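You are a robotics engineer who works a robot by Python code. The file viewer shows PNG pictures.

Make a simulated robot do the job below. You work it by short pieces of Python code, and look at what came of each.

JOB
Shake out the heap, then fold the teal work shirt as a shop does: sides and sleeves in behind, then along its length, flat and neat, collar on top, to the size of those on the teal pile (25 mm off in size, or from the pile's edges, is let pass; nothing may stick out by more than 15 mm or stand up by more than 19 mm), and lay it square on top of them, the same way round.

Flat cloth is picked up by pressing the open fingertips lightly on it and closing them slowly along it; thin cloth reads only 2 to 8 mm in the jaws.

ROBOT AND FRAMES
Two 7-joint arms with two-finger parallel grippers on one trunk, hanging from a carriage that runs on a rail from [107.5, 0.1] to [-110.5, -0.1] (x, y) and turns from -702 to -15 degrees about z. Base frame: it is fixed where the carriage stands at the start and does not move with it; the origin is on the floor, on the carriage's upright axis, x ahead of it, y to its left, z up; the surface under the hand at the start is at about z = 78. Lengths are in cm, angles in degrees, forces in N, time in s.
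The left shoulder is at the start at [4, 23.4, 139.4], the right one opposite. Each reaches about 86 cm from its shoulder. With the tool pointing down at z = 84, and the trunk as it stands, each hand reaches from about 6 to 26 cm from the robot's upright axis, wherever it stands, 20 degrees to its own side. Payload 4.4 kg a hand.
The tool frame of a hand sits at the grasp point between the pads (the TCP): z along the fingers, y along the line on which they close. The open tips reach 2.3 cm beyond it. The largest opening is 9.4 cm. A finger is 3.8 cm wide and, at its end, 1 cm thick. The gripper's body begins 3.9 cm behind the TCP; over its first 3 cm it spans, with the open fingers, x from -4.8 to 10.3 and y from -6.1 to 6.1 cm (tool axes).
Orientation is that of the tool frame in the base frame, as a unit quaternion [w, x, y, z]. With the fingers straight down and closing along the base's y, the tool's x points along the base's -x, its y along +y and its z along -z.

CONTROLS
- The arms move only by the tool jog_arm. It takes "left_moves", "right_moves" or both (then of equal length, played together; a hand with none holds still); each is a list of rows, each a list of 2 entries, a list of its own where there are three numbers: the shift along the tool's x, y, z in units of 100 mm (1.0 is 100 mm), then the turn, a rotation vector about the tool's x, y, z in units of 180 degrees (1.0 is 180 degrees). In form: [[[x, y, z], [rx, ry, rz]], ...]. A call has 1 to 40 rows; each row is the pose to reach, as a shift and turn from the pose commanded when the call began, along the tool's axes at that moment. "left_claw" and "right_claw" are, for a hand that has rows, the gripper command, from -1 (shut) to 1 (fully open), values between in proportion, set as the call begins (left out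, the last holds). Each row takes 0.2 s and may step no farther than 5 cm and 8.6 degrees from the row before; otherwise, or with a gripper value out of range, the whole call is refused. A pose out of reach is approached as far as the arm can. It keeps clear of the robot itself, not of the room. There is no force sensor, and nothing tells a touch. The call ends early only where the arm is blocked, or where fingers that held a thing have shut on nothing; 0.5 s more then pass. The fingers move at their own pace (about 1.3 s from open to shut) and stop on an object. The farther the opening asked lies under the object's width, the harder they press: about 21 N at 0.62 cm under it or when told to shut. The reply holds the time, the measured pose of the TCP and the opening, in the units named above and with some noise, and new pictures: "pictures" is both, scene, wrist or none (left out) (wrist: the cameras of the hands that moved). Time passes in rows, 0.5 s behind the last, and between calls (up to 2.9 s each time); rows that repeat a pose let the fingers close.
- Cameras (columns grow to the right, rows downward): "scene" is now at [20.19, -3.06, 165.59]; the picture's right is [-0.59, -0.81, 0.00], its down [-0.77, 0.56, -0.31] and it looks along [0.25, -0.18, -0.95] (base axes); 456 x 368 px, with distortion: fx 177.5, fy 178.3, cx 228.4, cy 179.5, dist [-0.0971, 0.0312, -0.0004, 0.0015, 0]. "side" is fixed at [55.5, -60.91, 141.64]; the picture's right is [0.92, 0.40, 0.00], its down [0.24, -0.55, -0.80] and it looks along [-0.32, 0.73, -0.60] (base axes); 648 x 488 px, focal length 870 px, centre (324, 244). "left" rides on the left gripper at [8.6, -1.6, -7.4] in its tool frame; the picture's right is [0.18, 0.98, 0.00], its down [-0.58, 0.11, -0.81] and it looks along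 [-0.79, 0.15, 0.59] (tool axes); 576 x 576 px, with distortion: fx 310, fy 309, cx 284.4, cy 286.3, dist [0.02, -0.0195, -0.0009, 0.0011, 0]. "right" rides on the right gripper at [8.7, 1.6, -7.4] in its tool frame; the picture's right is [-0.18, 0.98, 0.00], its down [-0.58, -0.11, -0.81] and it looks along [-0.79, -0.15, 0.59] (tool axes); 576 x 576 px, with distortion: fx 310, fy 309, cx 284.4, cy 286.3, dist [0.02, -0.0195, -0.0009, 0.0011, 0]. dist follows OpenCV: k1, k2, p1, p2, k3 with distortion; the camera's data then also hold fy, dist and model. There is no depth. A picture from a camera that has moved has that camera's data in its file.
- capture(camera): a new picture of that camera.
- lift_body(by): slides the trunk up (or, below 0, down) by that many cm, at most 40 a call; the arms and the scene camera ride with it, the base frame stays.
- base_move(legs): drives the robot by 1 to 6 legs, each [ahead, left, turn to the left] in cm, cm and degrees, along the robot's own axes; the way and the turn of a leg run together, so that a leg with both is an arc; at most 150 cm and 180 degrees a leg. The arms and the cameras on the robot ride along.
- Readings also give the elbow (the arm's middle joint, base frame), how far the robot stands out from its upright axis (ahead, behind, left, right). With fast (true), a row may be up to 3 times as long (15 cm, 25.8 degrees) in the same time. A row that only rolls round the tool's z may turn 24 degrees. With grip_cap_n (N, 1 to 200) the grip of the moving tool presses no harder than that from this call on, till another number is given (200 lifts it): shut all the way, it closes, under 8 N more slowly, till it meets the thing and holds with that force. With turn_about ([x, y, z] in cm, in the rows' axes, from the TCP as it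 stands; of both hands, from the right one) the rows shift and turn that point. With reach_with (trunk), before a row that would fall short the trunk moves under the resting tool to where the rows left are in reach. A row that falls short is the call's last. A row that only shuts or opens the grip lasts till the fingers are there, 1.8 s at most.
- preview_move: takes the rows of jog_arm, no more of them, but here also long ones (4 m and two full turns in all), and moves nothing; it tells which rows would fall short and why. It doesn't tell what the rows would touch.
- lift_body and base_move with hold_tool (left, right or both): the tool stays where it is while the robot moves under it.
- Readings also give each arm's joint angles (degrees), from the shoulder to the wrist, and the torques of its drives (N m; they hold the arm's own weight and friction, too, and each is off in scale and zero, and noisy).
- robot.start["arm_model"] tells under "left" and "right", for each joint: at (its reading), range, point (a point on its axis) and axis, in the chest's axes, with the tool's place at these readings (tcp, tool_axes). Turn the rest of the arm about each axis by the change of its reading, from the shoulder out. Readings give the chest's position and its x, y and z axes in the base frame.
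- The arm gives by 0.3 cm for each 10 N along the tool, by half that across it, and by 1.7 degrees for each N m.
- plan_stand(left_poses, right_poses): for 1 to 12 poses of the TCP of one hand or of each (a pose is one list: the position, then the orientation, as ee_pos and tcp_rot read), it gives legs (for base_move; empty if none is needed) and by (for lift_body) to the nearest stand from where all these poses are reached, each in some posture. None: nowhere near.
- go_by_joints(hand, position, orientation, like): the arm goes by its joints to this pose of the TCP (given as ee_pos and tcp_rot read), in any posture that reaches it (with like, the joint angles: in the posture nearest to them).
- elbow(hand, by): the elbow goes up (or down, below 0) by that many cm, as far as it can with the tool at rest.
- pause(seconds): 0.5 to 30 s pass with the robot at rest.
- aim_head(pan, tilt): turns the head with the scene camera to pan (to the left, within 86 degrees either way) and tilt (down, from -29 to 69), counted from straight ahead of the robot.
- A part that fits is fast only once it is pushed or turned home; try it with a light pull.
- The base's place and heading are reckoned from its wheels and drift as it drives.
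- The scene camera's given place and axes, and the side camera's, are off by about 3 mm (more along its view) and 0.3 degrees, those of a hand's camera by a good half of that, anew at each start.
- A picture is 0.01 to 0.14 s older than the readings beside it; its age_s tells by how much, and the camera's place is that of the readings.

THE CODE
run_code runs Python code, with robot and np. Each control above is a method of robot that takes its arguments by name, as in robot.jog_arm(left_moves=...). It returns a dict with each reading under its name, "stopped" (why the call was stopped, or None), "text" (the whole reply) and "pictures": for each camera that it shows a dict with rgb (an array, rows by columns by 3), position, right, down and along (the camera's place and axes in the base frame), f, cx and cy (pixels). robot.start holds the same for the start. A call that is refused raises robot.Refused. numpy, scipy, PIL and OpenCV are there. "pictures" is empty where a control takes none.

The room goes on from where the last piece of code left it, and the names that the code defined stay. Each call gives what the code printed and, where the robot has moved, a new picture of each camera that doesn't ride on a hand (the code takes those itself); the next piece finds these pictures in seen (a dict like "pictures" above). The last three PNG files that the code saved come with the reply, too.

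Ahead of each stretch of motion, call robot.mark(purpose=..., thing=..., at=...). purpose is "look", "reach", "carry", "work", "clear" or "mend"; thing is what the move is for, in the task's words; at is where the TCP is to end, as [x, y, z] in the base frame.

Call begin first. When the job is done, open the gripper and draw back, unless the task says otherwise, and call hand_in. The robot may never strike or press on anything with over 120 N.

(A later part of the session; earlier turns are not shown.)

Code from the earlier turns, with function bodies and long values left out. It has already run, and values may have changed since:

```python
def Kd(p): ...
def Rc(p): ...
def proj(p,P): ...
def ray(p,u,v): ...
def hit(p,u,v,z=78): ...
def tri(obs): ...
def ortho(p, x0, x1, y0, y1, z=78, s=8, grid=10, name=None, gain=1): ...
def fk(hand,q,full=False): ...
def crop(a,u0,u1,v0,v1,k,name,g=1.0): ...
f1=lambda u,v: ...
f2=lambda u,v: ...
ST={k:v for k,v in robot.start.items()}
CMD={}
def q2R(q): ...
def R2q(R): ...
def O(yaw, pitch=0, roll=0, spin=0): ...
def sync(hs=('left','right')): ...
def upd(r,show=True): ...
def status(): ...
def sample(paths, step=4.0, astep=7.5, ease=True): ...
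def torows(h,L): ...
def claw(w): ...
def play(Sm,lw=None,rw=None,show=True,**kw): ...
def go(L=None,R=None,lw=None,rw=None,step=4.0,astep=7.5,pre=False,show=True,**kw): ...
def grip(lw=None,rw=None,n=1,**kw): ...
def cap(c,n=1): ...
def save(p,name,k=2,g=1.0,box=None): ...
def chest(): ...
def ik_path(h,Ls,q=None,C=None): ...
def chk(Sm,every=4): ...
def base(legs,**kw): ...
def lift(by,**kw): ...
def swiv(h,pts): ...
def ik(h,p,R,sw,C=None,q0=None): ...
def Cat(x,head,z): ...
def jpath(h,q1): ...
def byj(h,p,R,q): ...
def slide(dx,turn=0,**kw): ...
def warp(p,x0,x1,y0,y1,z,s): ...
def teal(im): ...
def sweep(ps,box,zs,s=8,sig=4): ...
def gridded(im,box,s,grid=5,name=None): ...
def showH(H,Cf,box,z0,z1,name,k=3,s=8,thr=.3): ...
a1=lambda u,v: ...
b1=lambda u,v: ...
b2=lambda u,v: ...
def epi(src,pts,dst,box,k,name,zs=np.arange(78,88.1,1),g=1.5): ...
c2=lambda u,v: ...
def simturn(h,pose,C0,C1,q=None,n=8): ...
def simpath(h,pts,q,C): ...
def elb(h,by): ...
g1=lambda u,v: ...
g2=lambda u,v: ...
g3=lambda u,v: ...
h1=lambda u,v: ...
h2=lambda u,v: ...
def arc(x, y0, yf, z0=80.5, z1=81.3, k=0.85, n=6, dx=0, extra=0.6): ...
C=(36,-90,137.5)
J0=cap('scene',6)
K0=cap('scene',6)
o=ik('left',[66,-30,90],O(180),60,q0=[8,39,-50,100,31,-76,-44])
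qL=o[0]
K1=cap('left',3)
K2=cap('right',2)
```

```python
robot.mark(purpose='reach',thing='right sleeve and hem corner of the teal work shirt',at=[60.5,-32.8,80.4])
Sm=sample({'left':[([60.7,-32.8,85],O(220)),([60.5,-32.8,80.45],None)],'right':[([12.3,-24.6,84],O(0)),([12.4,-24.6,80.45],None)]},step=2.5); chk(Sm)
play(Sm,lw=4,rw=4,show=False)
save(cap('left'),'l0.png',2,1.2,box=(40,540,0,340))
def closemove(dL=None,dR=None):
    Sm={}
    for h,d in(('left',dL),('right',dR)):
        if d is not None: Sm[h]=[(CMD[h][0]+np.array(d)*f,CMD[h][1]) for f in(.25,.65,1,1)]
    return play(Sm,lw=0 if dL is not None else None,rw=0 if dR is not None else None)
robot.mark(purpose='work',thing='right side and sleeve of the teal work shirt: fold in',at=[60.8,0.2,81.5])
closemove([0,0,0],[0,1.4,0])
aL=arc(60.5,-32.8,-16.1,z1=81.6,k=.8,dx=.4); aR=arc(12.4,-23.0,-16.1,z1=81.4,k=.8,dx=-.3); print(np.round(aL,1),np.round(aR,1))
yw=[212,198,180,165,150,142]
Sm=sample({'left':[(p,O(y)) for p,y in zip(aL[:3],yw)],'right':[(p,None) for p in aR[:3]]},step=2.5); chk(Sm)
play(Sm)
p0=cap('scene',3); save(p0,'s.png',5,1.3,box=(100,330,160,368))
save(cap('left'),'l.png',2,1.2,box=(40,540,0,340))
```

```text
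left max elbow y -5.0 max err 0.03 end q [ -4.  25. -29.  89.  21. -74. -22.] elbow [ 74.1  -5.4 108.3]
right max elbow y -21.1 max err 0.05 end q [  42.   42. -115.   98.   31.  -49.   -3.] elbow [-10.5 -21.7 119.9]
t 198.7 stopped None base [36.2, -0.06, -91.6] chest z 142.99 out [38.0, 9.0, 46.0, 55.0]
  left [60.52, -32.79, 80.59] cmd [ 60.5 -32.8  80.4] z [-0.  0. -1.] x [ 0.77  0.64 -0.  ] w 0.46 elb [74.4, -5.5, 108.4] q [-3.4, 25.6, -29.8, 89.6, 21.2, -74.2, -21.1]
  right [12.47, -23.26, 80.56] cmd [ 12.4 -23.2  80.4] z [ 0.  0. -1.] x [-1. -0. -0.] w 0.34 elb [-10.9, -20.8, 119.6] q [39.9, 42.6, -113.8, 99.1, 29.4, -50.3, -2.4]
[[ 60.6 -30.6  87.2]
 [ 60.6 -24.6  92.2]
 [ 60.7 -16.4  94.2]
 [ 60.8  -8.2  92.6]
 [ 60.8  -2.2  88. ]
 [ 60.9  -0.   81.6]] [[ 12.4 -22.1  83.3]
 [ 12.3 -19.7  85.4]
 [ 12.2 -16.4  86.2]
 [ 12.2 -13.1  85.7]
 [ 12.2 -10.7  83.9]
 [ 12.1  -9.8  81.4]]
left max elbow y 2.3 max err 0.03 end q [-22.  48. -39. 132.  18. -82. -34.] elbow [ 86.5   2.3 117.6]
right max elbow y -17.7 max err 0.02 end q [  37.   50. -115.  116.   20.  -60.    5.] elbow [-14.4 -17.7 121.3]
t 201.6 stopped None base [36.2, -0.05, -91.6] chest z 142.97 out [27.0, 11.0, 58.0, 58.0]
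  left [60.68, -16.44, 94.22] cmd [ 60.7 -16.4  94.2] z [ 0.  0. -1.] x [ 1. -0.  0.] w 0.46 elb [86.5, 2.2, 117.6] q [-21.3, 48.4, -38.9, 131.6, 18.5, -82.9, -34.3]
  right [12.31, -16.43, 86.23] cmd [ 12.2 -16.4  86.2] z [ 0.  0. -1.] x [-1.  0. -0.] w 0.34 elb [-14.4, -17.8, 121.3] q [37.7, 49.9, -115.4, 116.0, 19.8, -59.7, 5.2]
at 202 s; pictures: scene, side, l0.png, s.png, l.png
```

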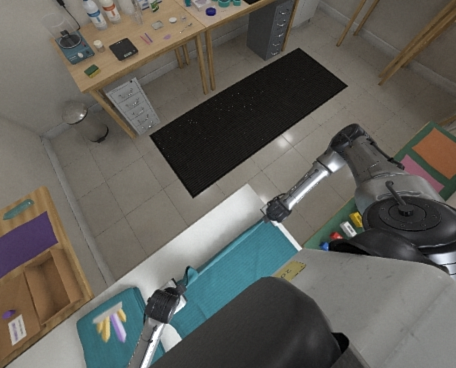

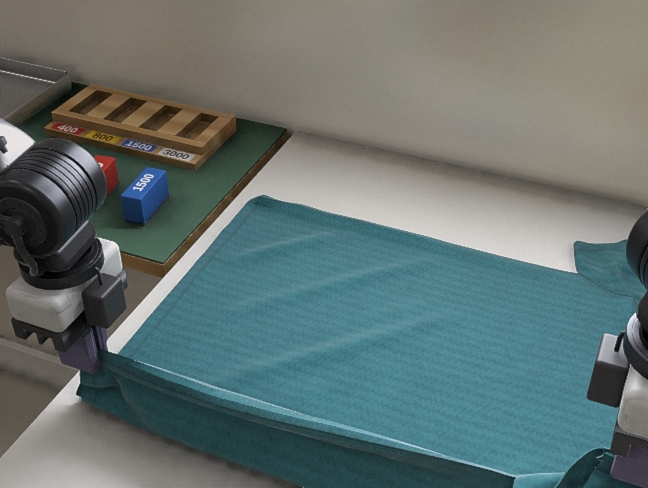

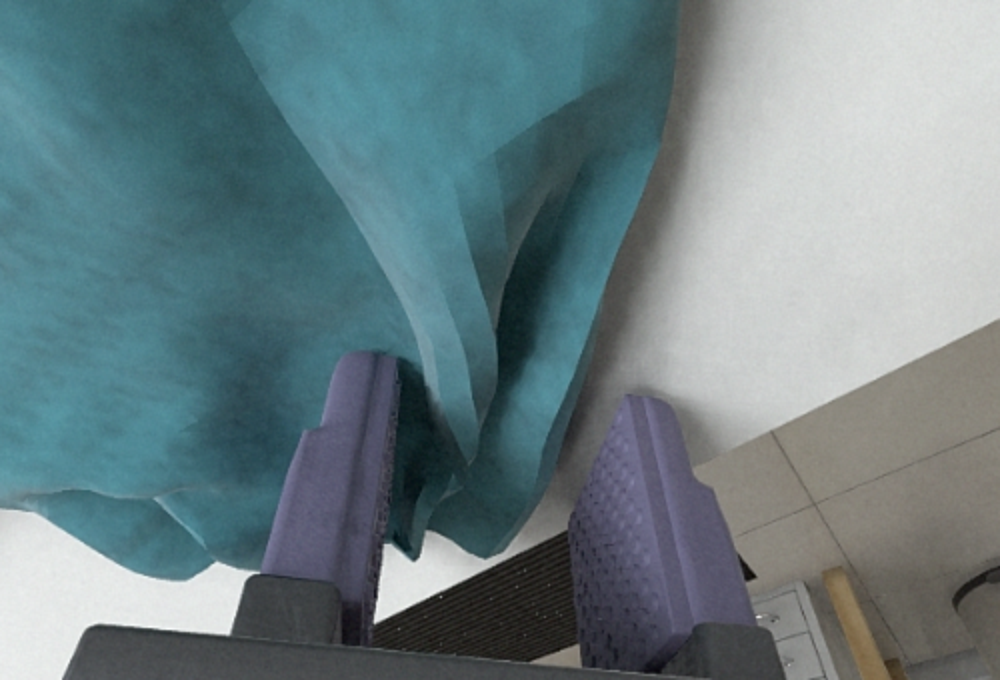

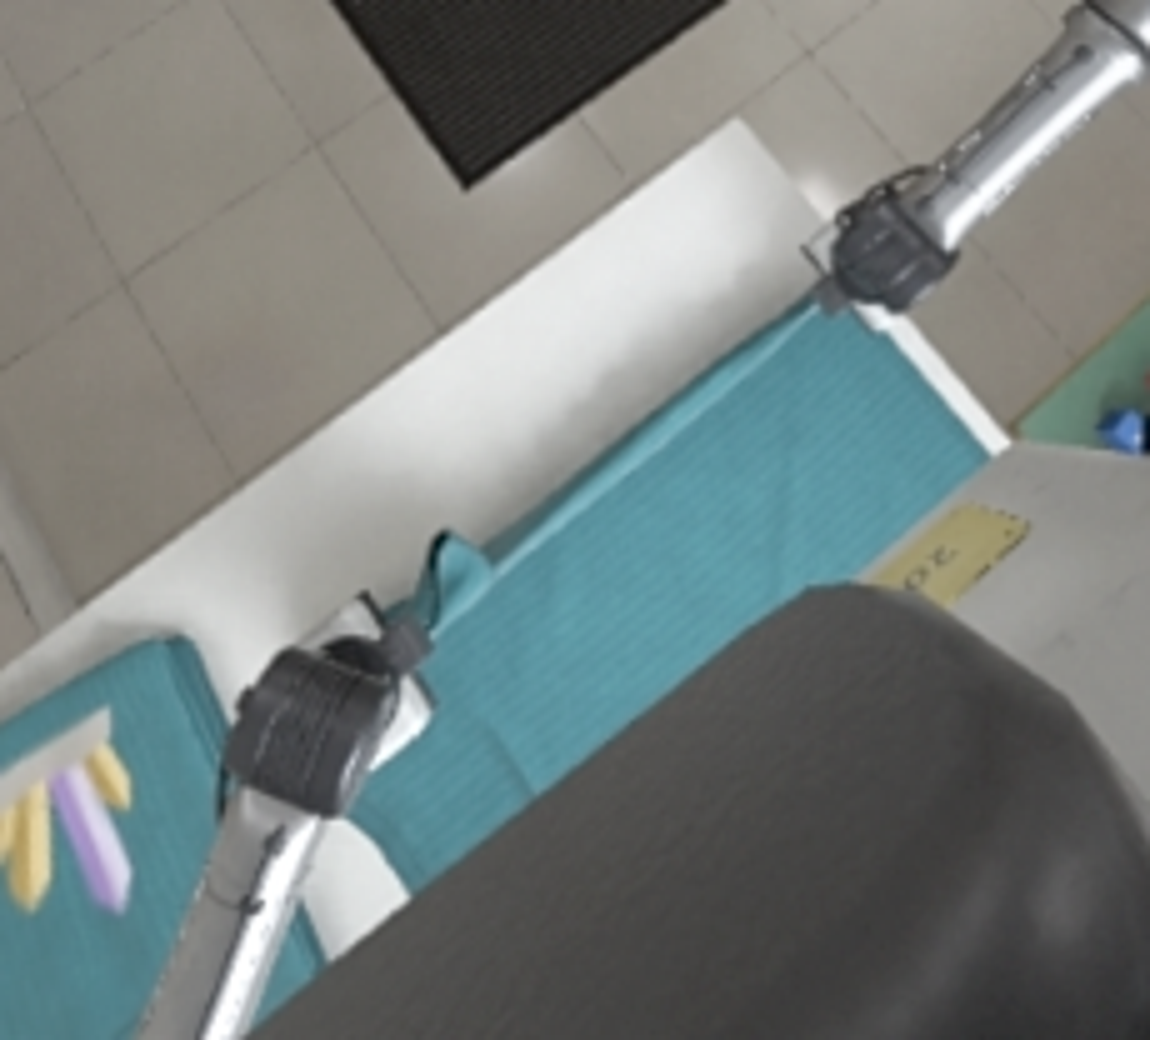

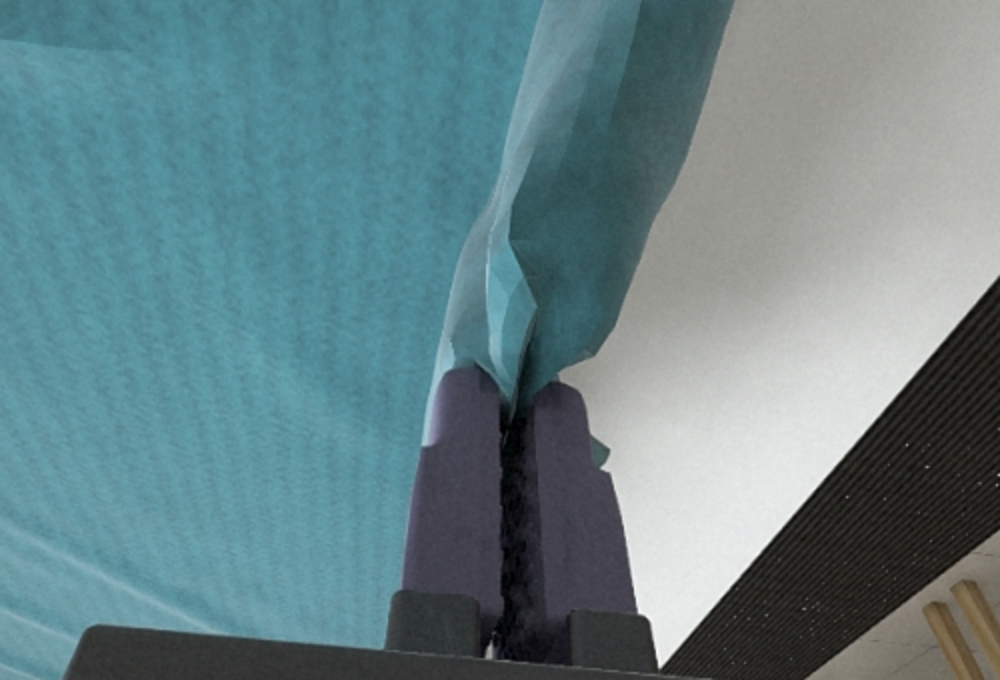

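```python
Sm=sample({'left':[(aL[3],O(165)),(aL[4]+[0,-.5,-.5],O(150)),(aL[5]+[0,-1,0.3],O(145))],'right':[(aR[3],None),(aR[4]+[0,-.3,0],None),(aR[5]+[0,-.7,0],None)]},step=2.2); chk(Sm)
play(Sm)
p0=cap('scene',4); ortho(p0,0,90,-36,12,z=78.7,s=13,grid=5,name='o.png',gain=1.3)
p3=cap('side',2); ortho(p3,5,65,-30,30,z=78.7,s=16,grid=5,name='o3.png',gain=1.3)
save(cap('left'),'l.png',2,1.2,box=(40,540,0,340))
```

```text
left max elbow y 6.8 max err 0.03 end q [-29.  47. -57. 111.  -4. -58. -53.] elbow [ 85.5   6.8 118.2]
right max elbow y -14.9 max err 0.02 end q [  29.   47. -117.  109.   10.  -57.   11.] elbow [-13.  -14.9 118.1]
t 204.6 stopped None base [36.2, -0.06, -91.6] chest z 142.99 out [27.0, 15.0, 57.0, 57.0]
  left [60.9, -1.02, 81.97] cmd [60.9 -1.  81.9] z [ 0.  0. -1.] x [ 0.82 -0.58  0.  ] w 0.46 elb [85.5, 6.8, 118.2] q [-29.0, 47.0, -57.3, 111.0, -4.1, -58.0, -53.3]
  right [12.15, -10.55, 81.45] cmd [ 12.1 -10.5  81.4] z [ 0.  0. -1.] x [-1.  0. -0.] w 0.34 elb [-13.0, -15.0, 118.2] q [29.0, 47.0, -116.8, 109.0, 10.0, -56.4, 11.2]
at 205 s; pictures: scene, side, o.png, o3.png, l.png
```

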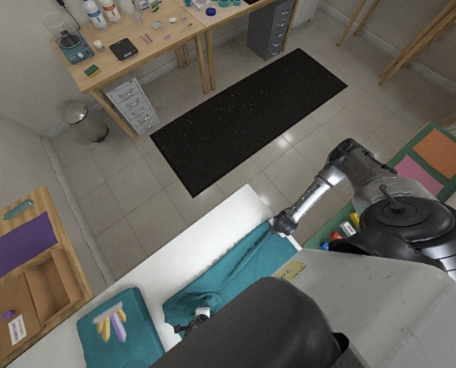

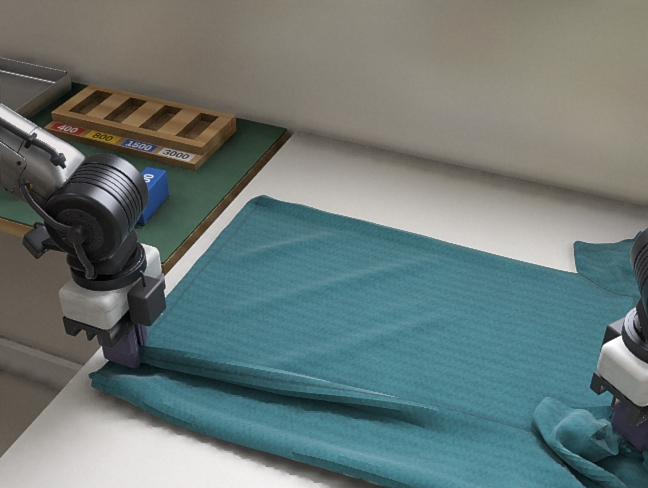

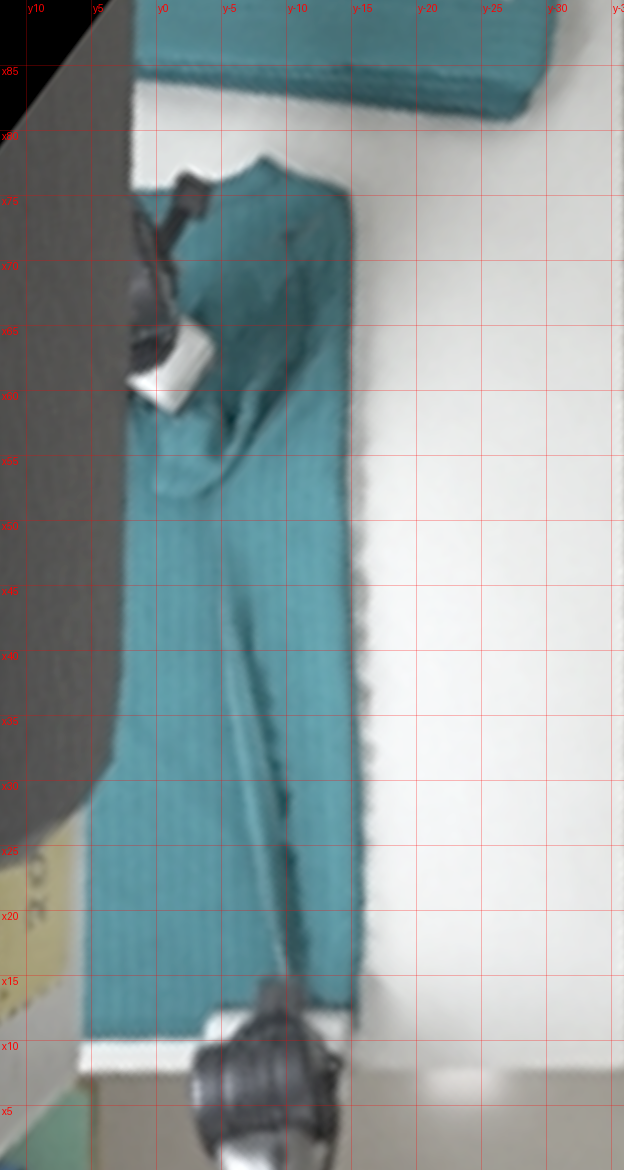

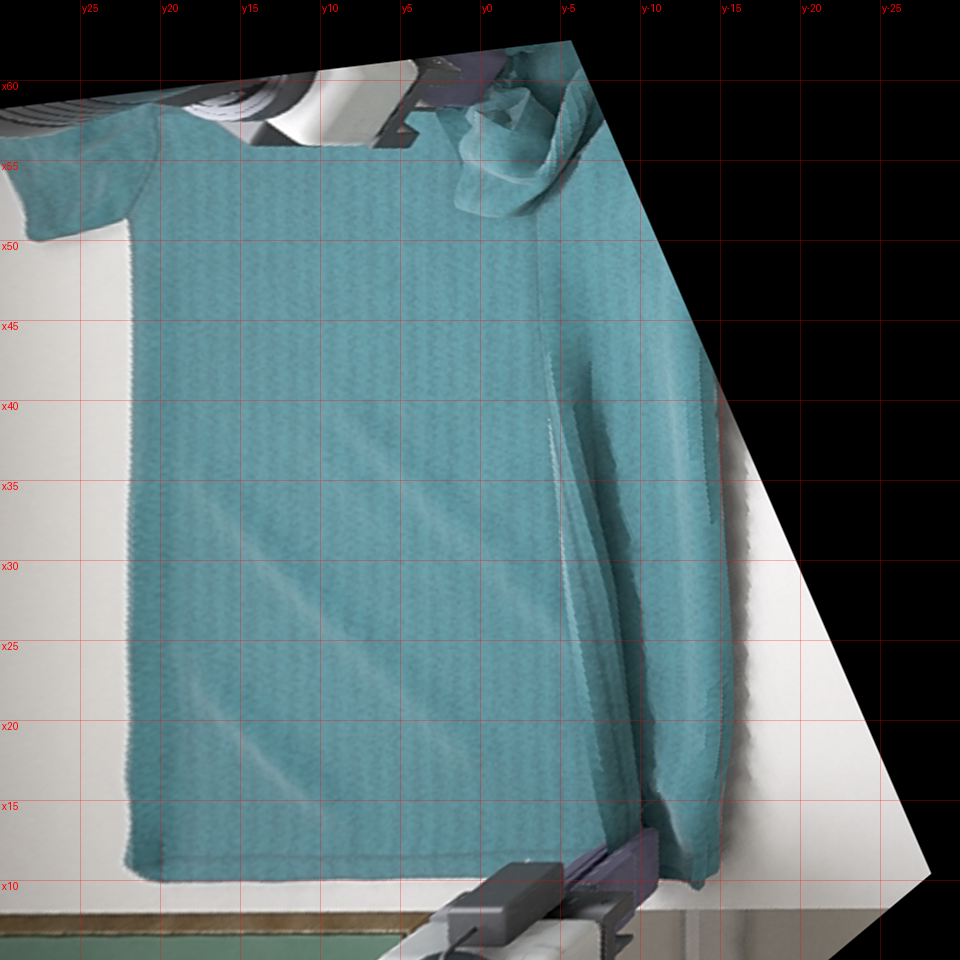

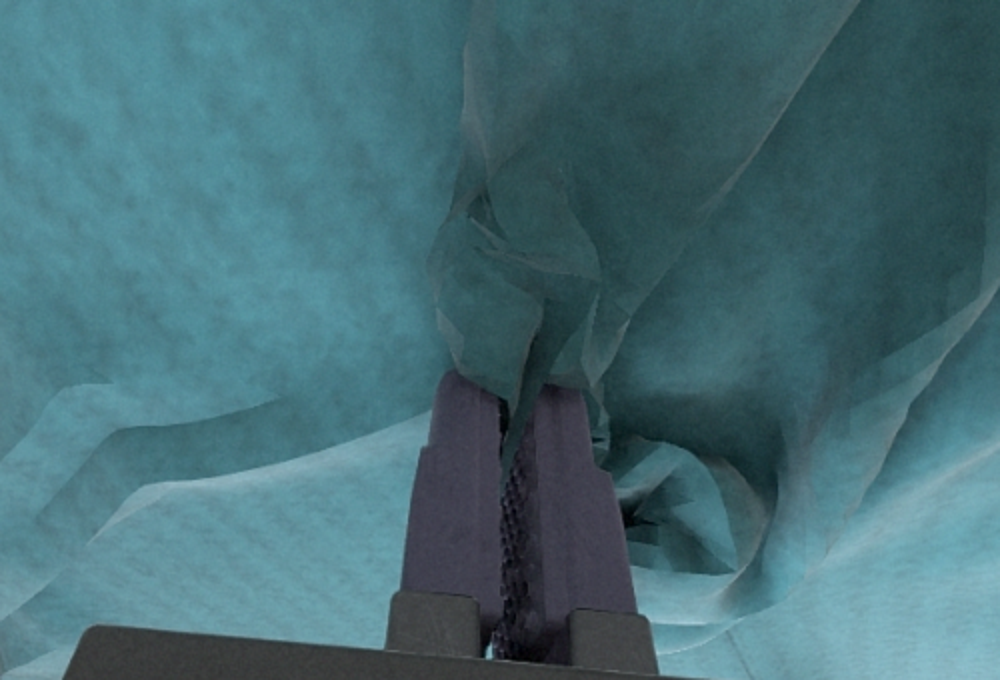

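```python
robot.mark(purpose='clear',thing='right side of the teal work shirt',at=[68,0,92])
grip(lw=4,rw=4,show=False)
Sm=sample({'left':[([60.9,0.5,82.3],None),([61,1.5,87],None),([68,-4,93],O(175))],'right':[([12.1,-6.5,81.5],None),([12,-4,86],None),([8,-2,90],O(0))]},step=2.5); chk(Sm)
play(Sm,lw=7)
p0=cap('scene',4); ortho(p0,0,90,-36,12,z=78.7,s=13,grid=5,name='o.png',gain=1.3)
L3=cap('side',2); ortho(L3,5,65,-30,30,z=78.7,s=16,grid=5,name='o3.png',gain=1.3)
L1=cap('left',3); save(L1,'l.png',2.4,1.2,box=(40,540,0,340))
```

```text
left max elbow y 8.3 max err 0.04 end q [-42.  65. -41. 131.   4. -60. -24.] elbow [ 92.9   4.9 128.3]
right max elbow y -9.5 max err 0.05 end q [  24.   61. -121.  127.   -4.  -64.   15.] elbow [-18.7  -9.5 123.5]
t 212.3 stopped None base [36.2, -0.06, -91.6] chest z 143.06 out [27.0, 12.0, 65.0, 62.0]
  left [68.02, -4.08, 93.12] cmd [68. -4. 93.] z [ 0.  0. -1.] x [ 1.   -0.09  0.  ] w 6.95 elb [93.0, 4.7, 128.4] q [-41.9, 65.2, -41.7, 131.5, 4.2, -59.9, -24.1]
  right [8.05, -2.09, 90.03] cmd [ 8. -2. 90.] z [ 0.  0. -1.] x [-1.  0. -0.] w 4.03 elb [-18.8, -9.3, 123.5] q [23.2, 60.9, -120.2, 126.8, -4.1, -63.3, 14.7]
at 212 s; pictures: scene, side, o.png, o3.png, l.png
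```

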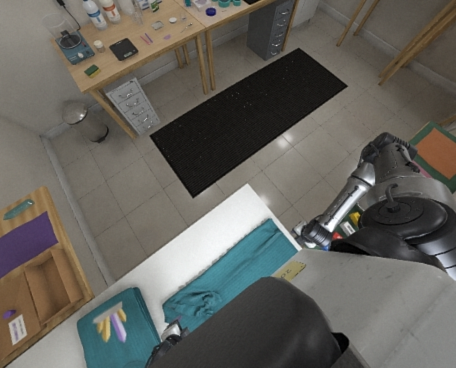

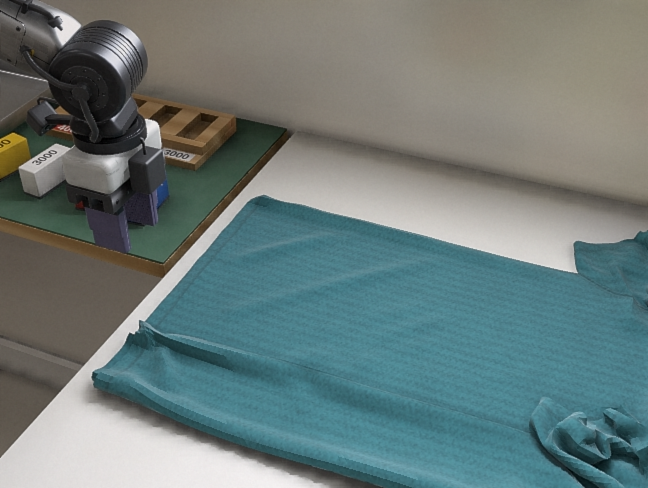

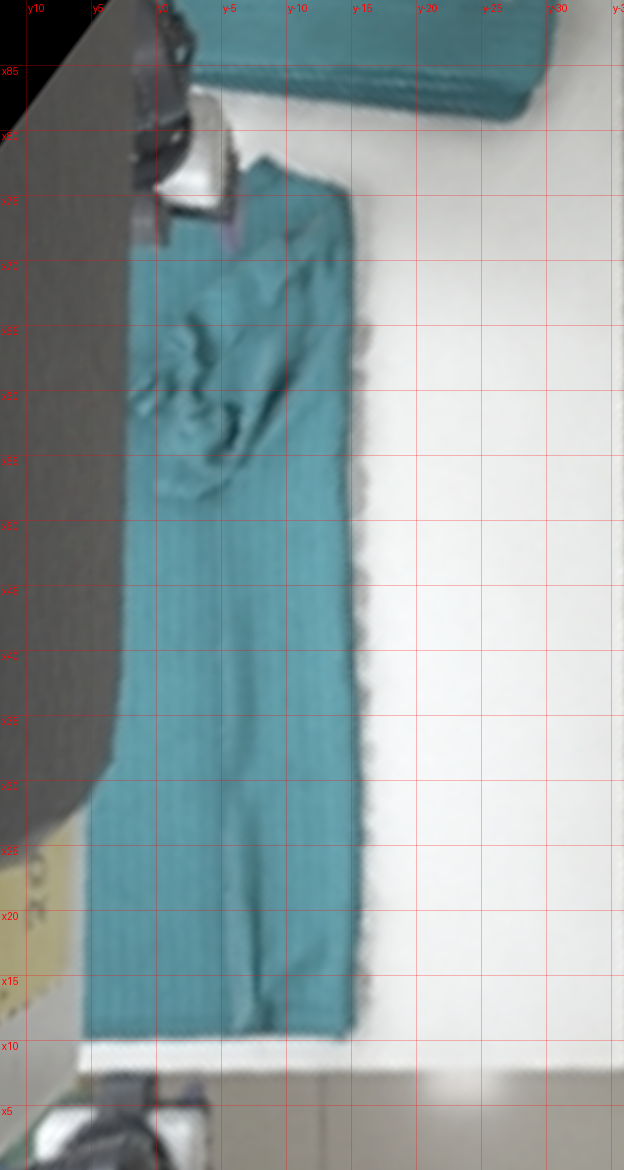

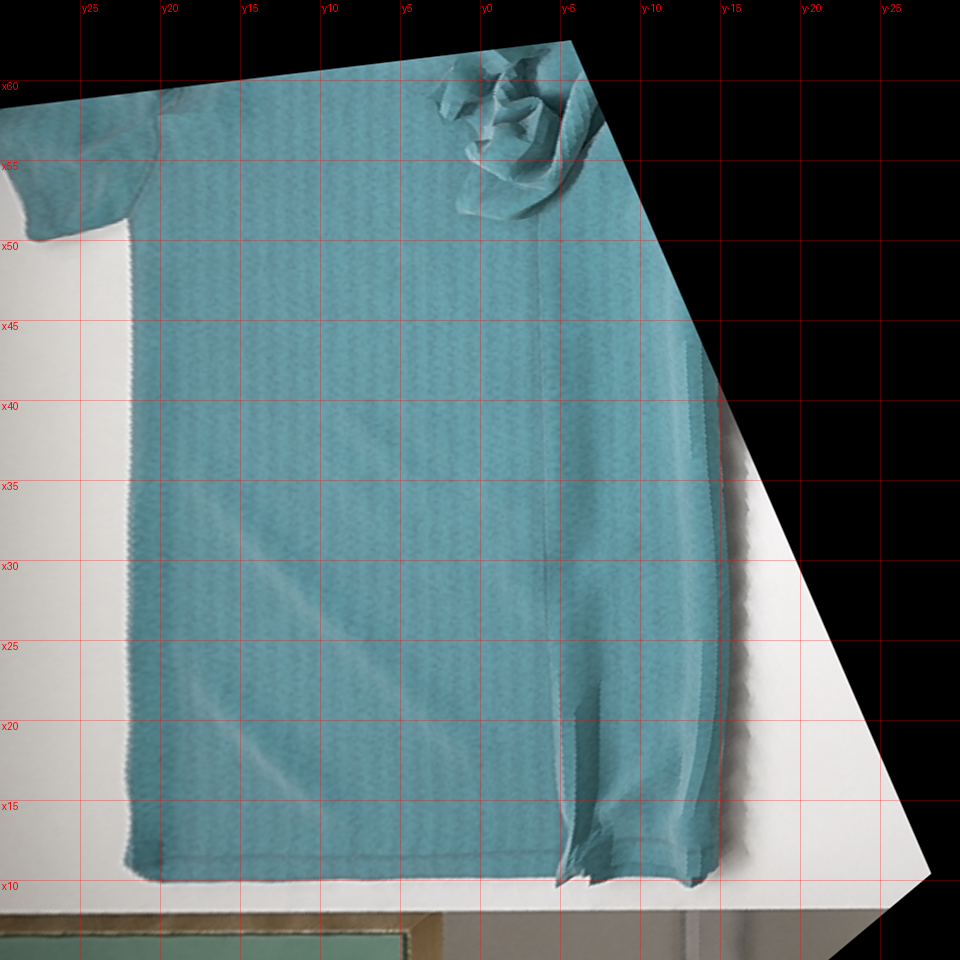

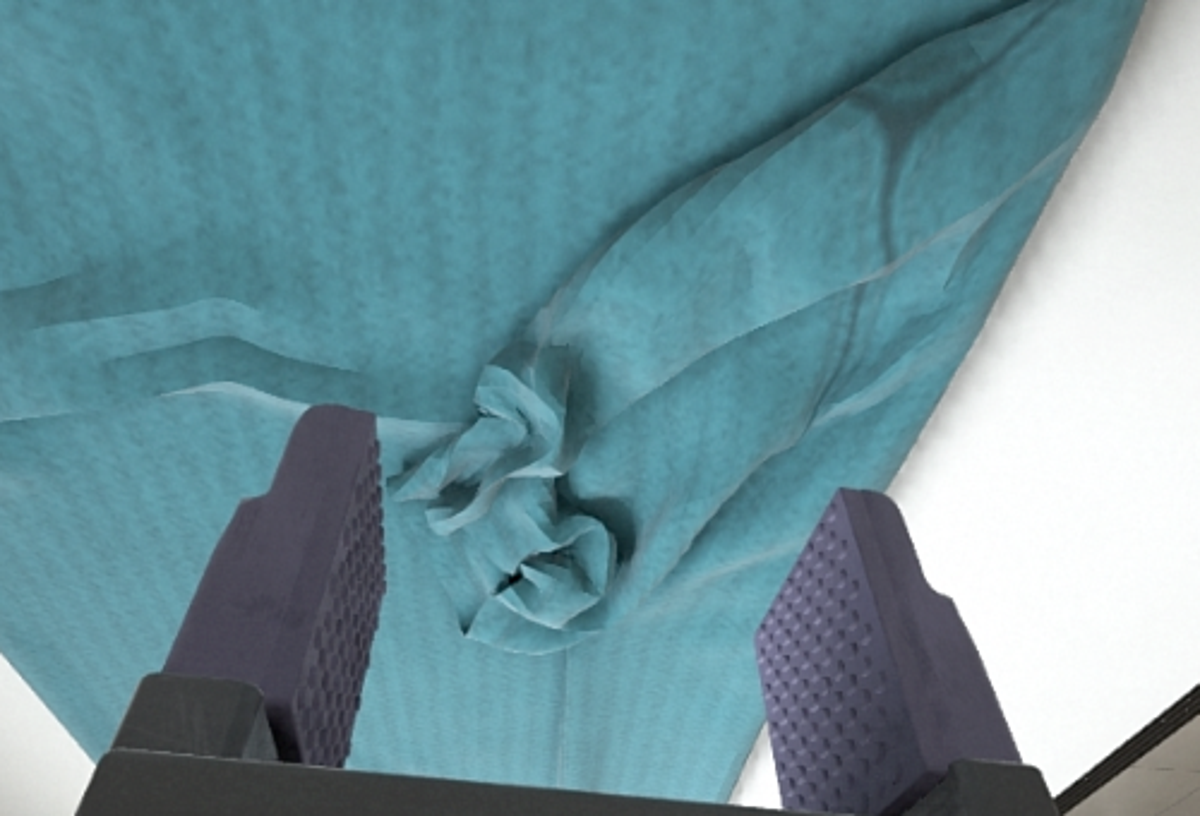

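```python
l1=lambda u,v:(L1,u/2.4+40-.5,v/2.4-.5)
save(L3,'s.png',9,1.3,box=(520,648,385,488))
ortho(L1,46,74,-18,12,z=80.3,s=32,grid=2,name='o1.png')
epi(L1,[l1(612,535),l1(580,515),l1(465,635),l1(567,347),l1(487,367),l1(430,515),l1(390,498)],L3,(520,648,385,488),9,'e1.png',zs=np.arange(78,84.1,1),g=1.3)
```

```text
at 212 s; pictures: s.png, o1.png, e1.png
```

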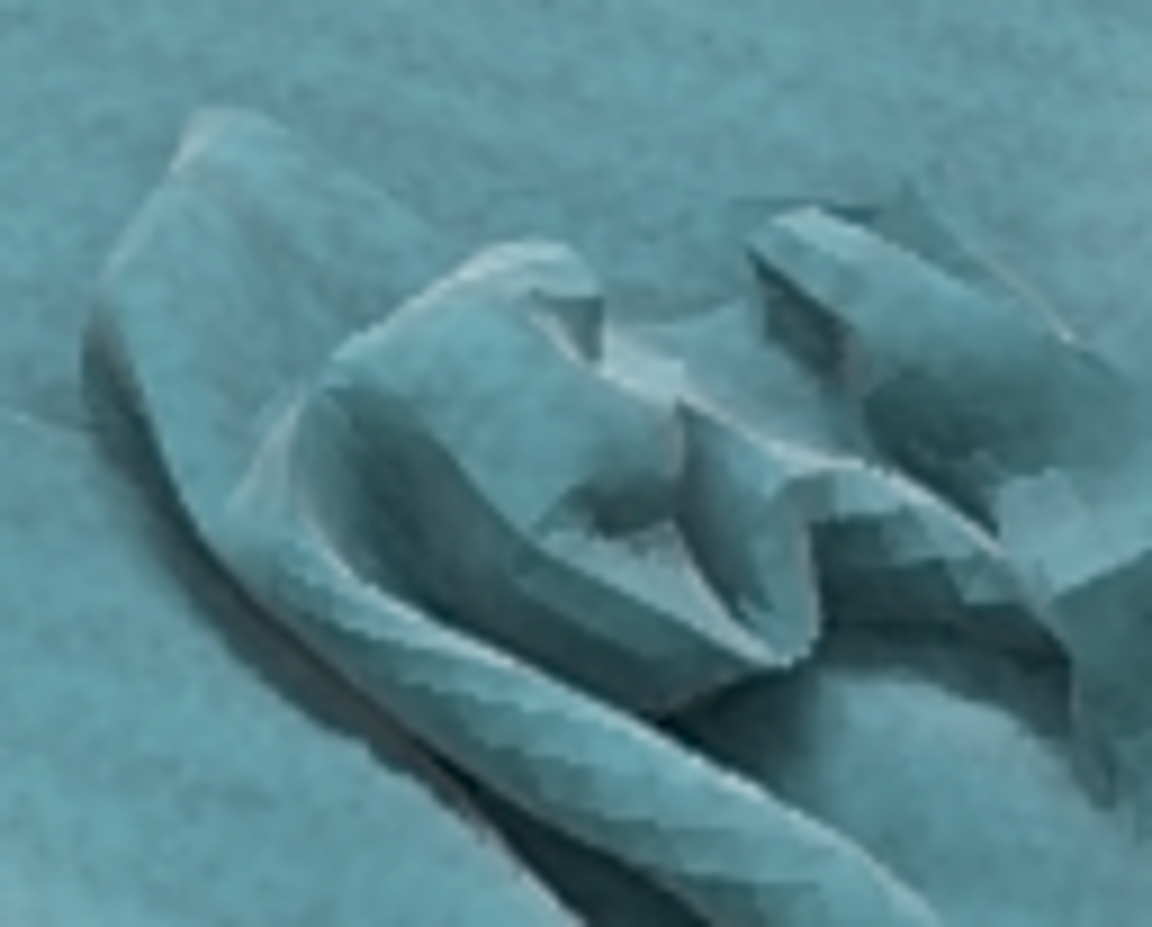

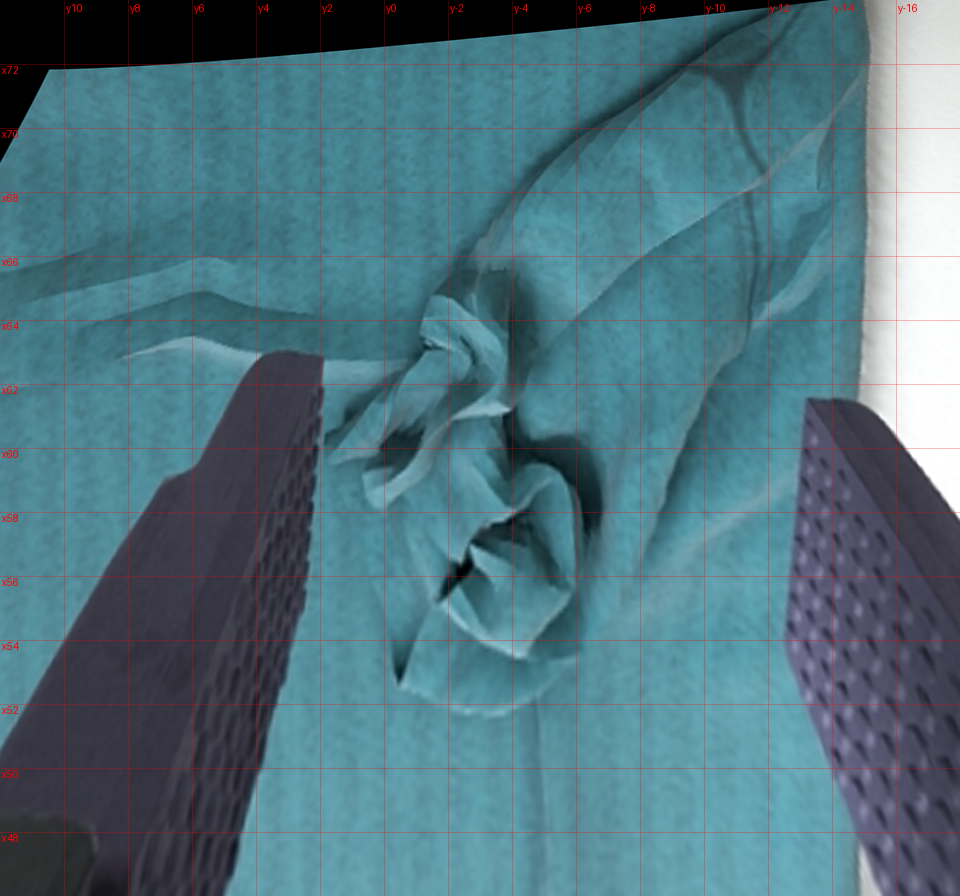

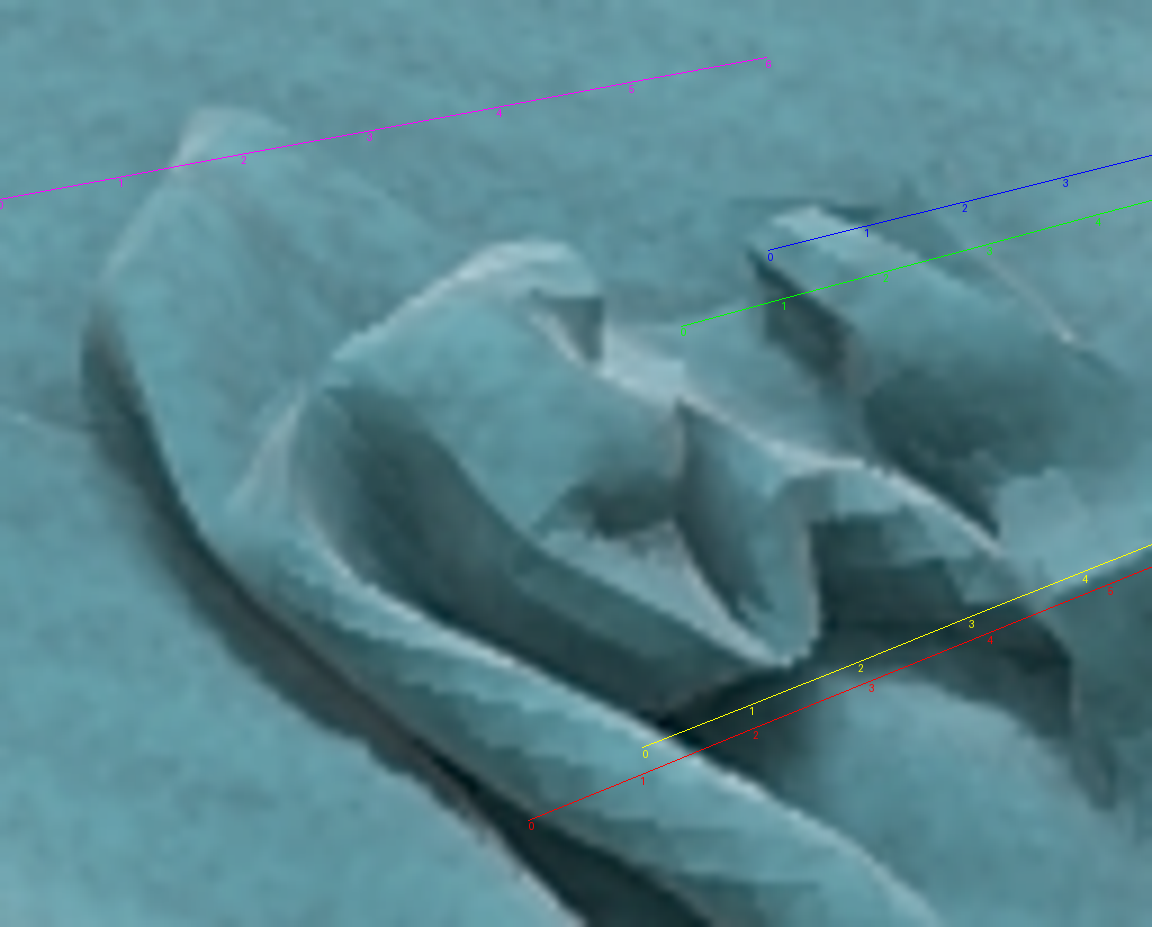

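```python
robot.mark(purpose='work',thing='right sleeve of the teal work shirt: smooth the cuff flat',at=[59.5,6.5,81.3])
Sm=sample({'left':[([61,-9.5,86],O(202)),([59.8,-9,81.4],None),([59,-7,81.3],None),([54.7,3.5,81.3],None),([54.5,4.5,85],None),([64.5,-6.5,86],None),([65.3,-7.3,81.5],None),([64.6,-5.6,81.3],None),([59.8,6,81.3],None),([60,7,86],None),([68,4,93],O(185))]},step=2.2); chk(Sm)
play(Sm,lw=0)
L3=cap('side',2); ortho(L3,5,65,-30,30,z=78.7,s=16,grid=5,name='o3.png',gain=1.3)
L1=cap('left',3); save(L1,'l.png',2.4,1.2,box=(40,540,0,340))
p0=cap('scene',4); ortho(p0,0,90,-36,12,z=78.7,s=13,grid=5,name='o.png',gain=1.3)
```

```text
left max elbow y 17.6 max err 0.05 end q [-58.  61. -37. 129. -10. -55. -11.] elbow [ 92.   10.1 130.6]
t 220.6 stopped None base [36.2, -0.06, -91.6] chest z 143.03 out [27.0, 14.0, 64.0, 63.0]
  left [68.03, 3.97, 93.1] cmd [68.  4. 93.] z [ 0.  0. -1.] x [1.   0.09 0.  ] w 0.0 elb [93.1, 6.7, 130.1] q [-49.5, 65.8, -48.5, 129.6, -12.1, -55.9, -2.9]
  right [8.02, -2.03, 90.01] cmd [ 8. -2. 90.] z [ 0.  0. -1.] x [-1.  0. -0.] w 4.03 elb [-18.8, -9.3, 123.5] q [23.1, 61.0, -120.3, 126.9, -4.3, -63.3, 14.8]
at 221 s; pictures: scene, side, o3.png, l.png, o.png
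```

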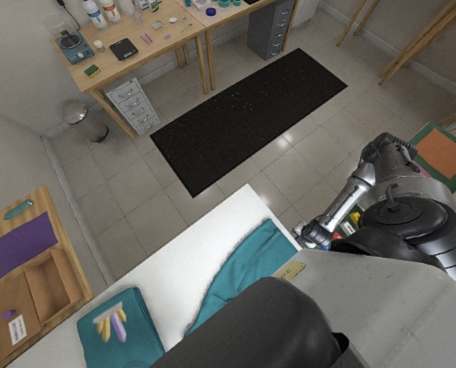

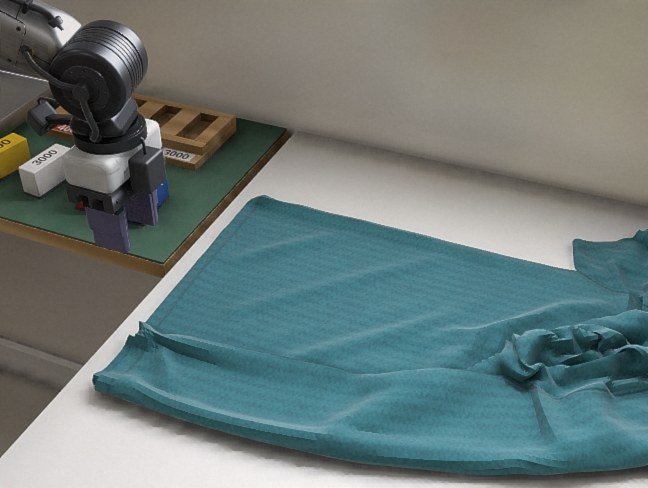

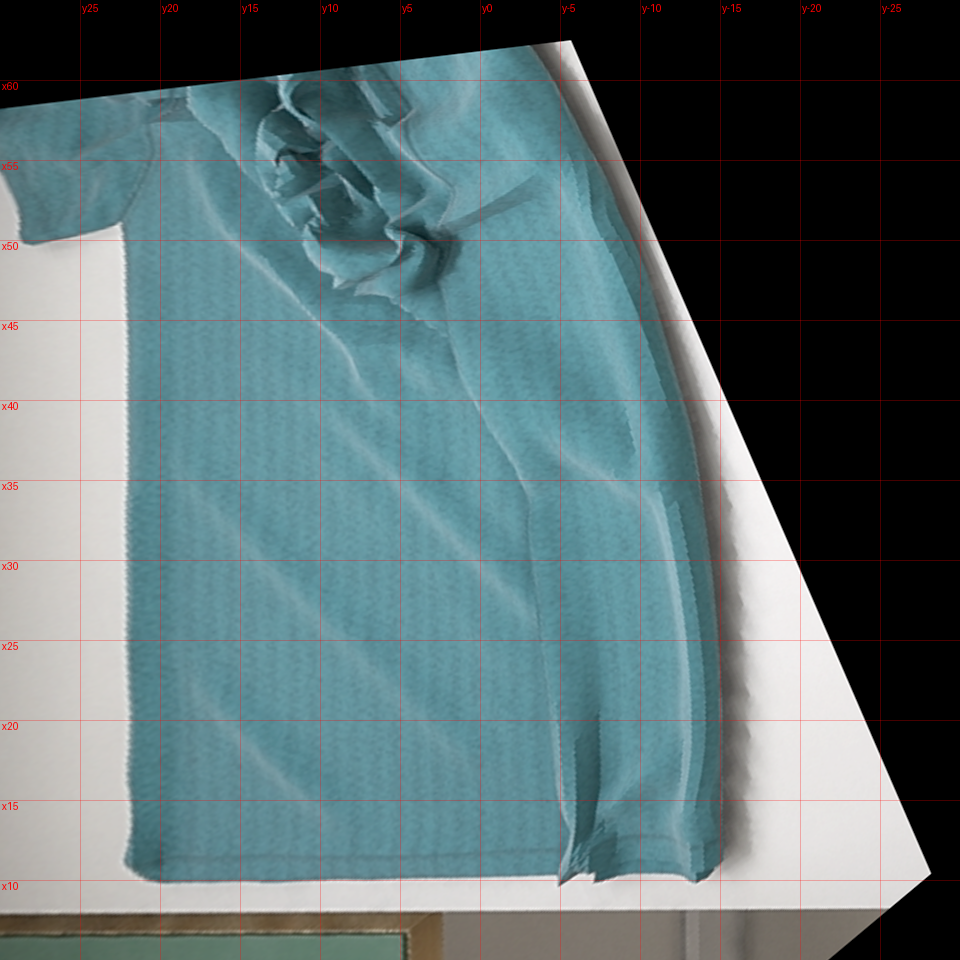

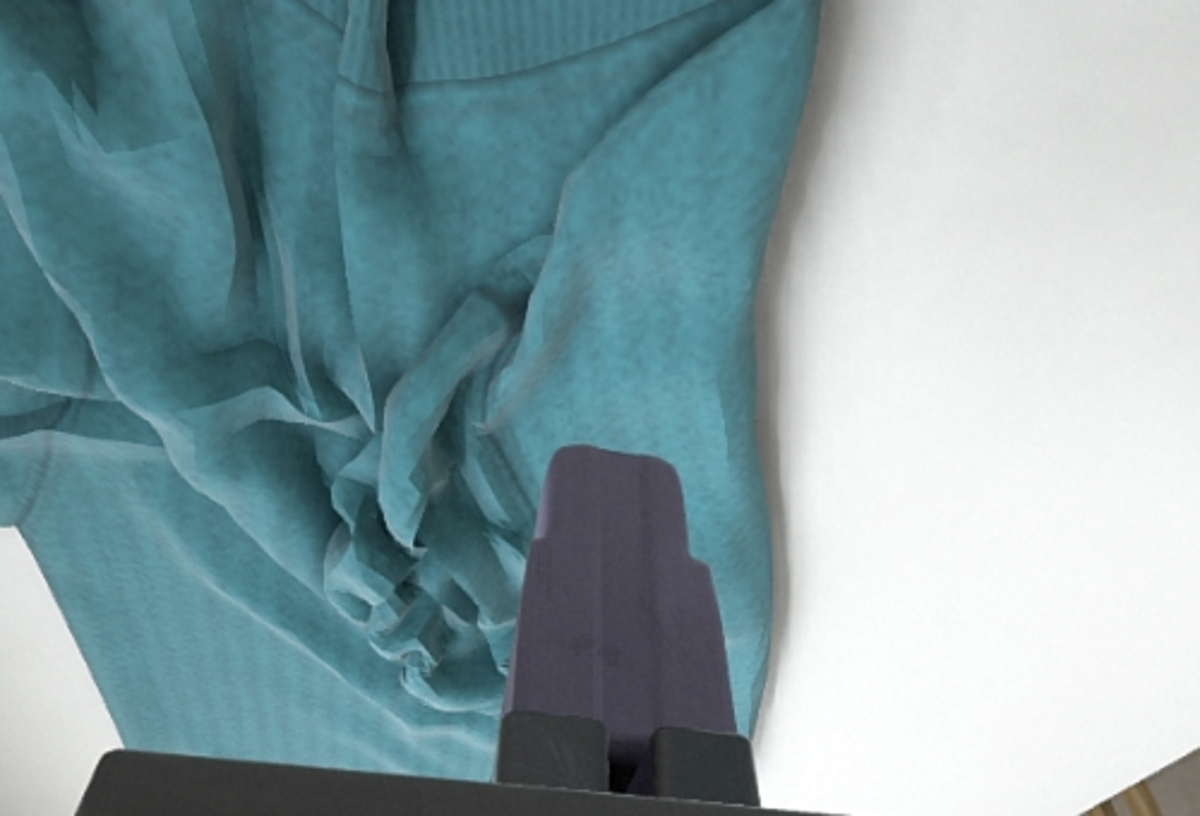

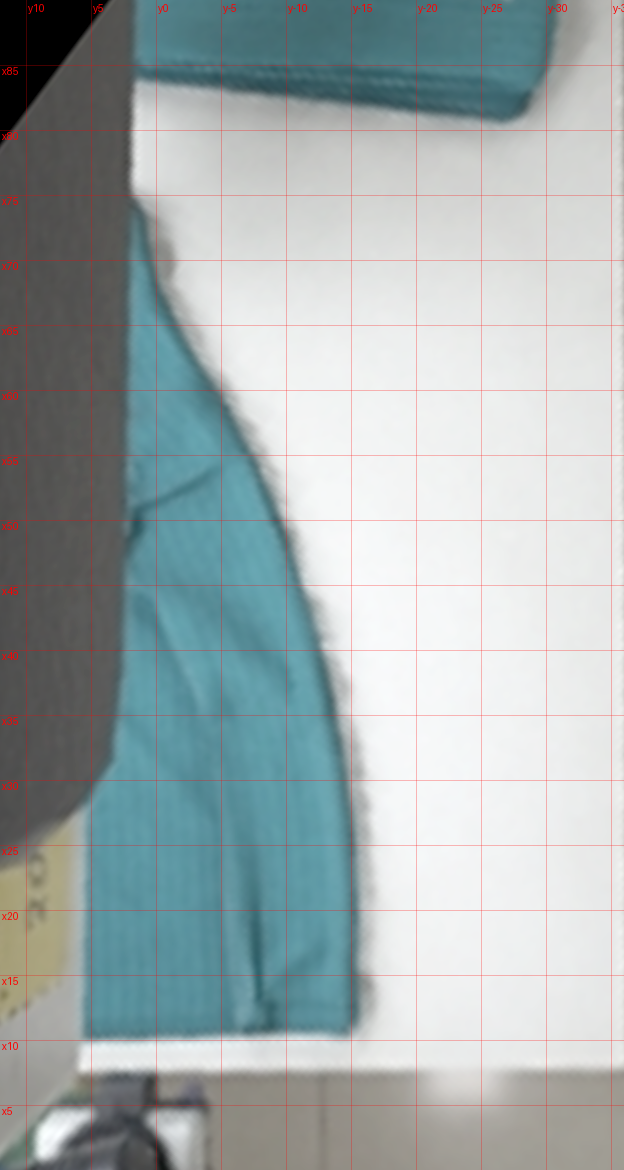

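```python
robot.mark(purpose='mend',thing='right shoulder of the teal work shirt',at=[80,6,98])
Sm=sample({'left':[([79,6,98],O(185,-5))]},step=3); chk(Sm)
play(Sm,lw=9.4)
M1=cap('left',4); save(M1,'l.png',2.4,1.2,box=(40,540,0,340))
ortho(M1,42,82,-14,32,z=79.3,s=24,grid=2,name='o1.png')
```

```text
left max elbow y 6.1 max err 0.04 end q [-64.  87. -45. 130. -25. -50.  22.] elbow [ 97.   -2.4 139.1]
t 222.3 stopped None base [36.2, -0.06, -91.6] chest z 142.98 out [27.0, 13.0, 68.0, 63.0]
  left [79.01, 6.02, 98.11] cmd [79.  6. 98.] z [ 0.09  0.01 -1.  ] x [0.99 0.09 0.09] w 9.35 elb [97.0, -2.9, 139.1] q [-54.2, 87.4, -55.5, 130.2, -25.4, -50.1, 23.5]
  right [8.01, -2.0, 90.01] cmd [ 8. -2. 90.] z [ 0.  0. -1.] x [-1.  0. -0.] w 4.03 elb [-18.8, -9.3, 123.5] q [23.1, 61.0, -120.3, 127.0, -4.2, -63.4, 14.7]
at 222 s; pictures: scene, side, l.png, o1.png
```

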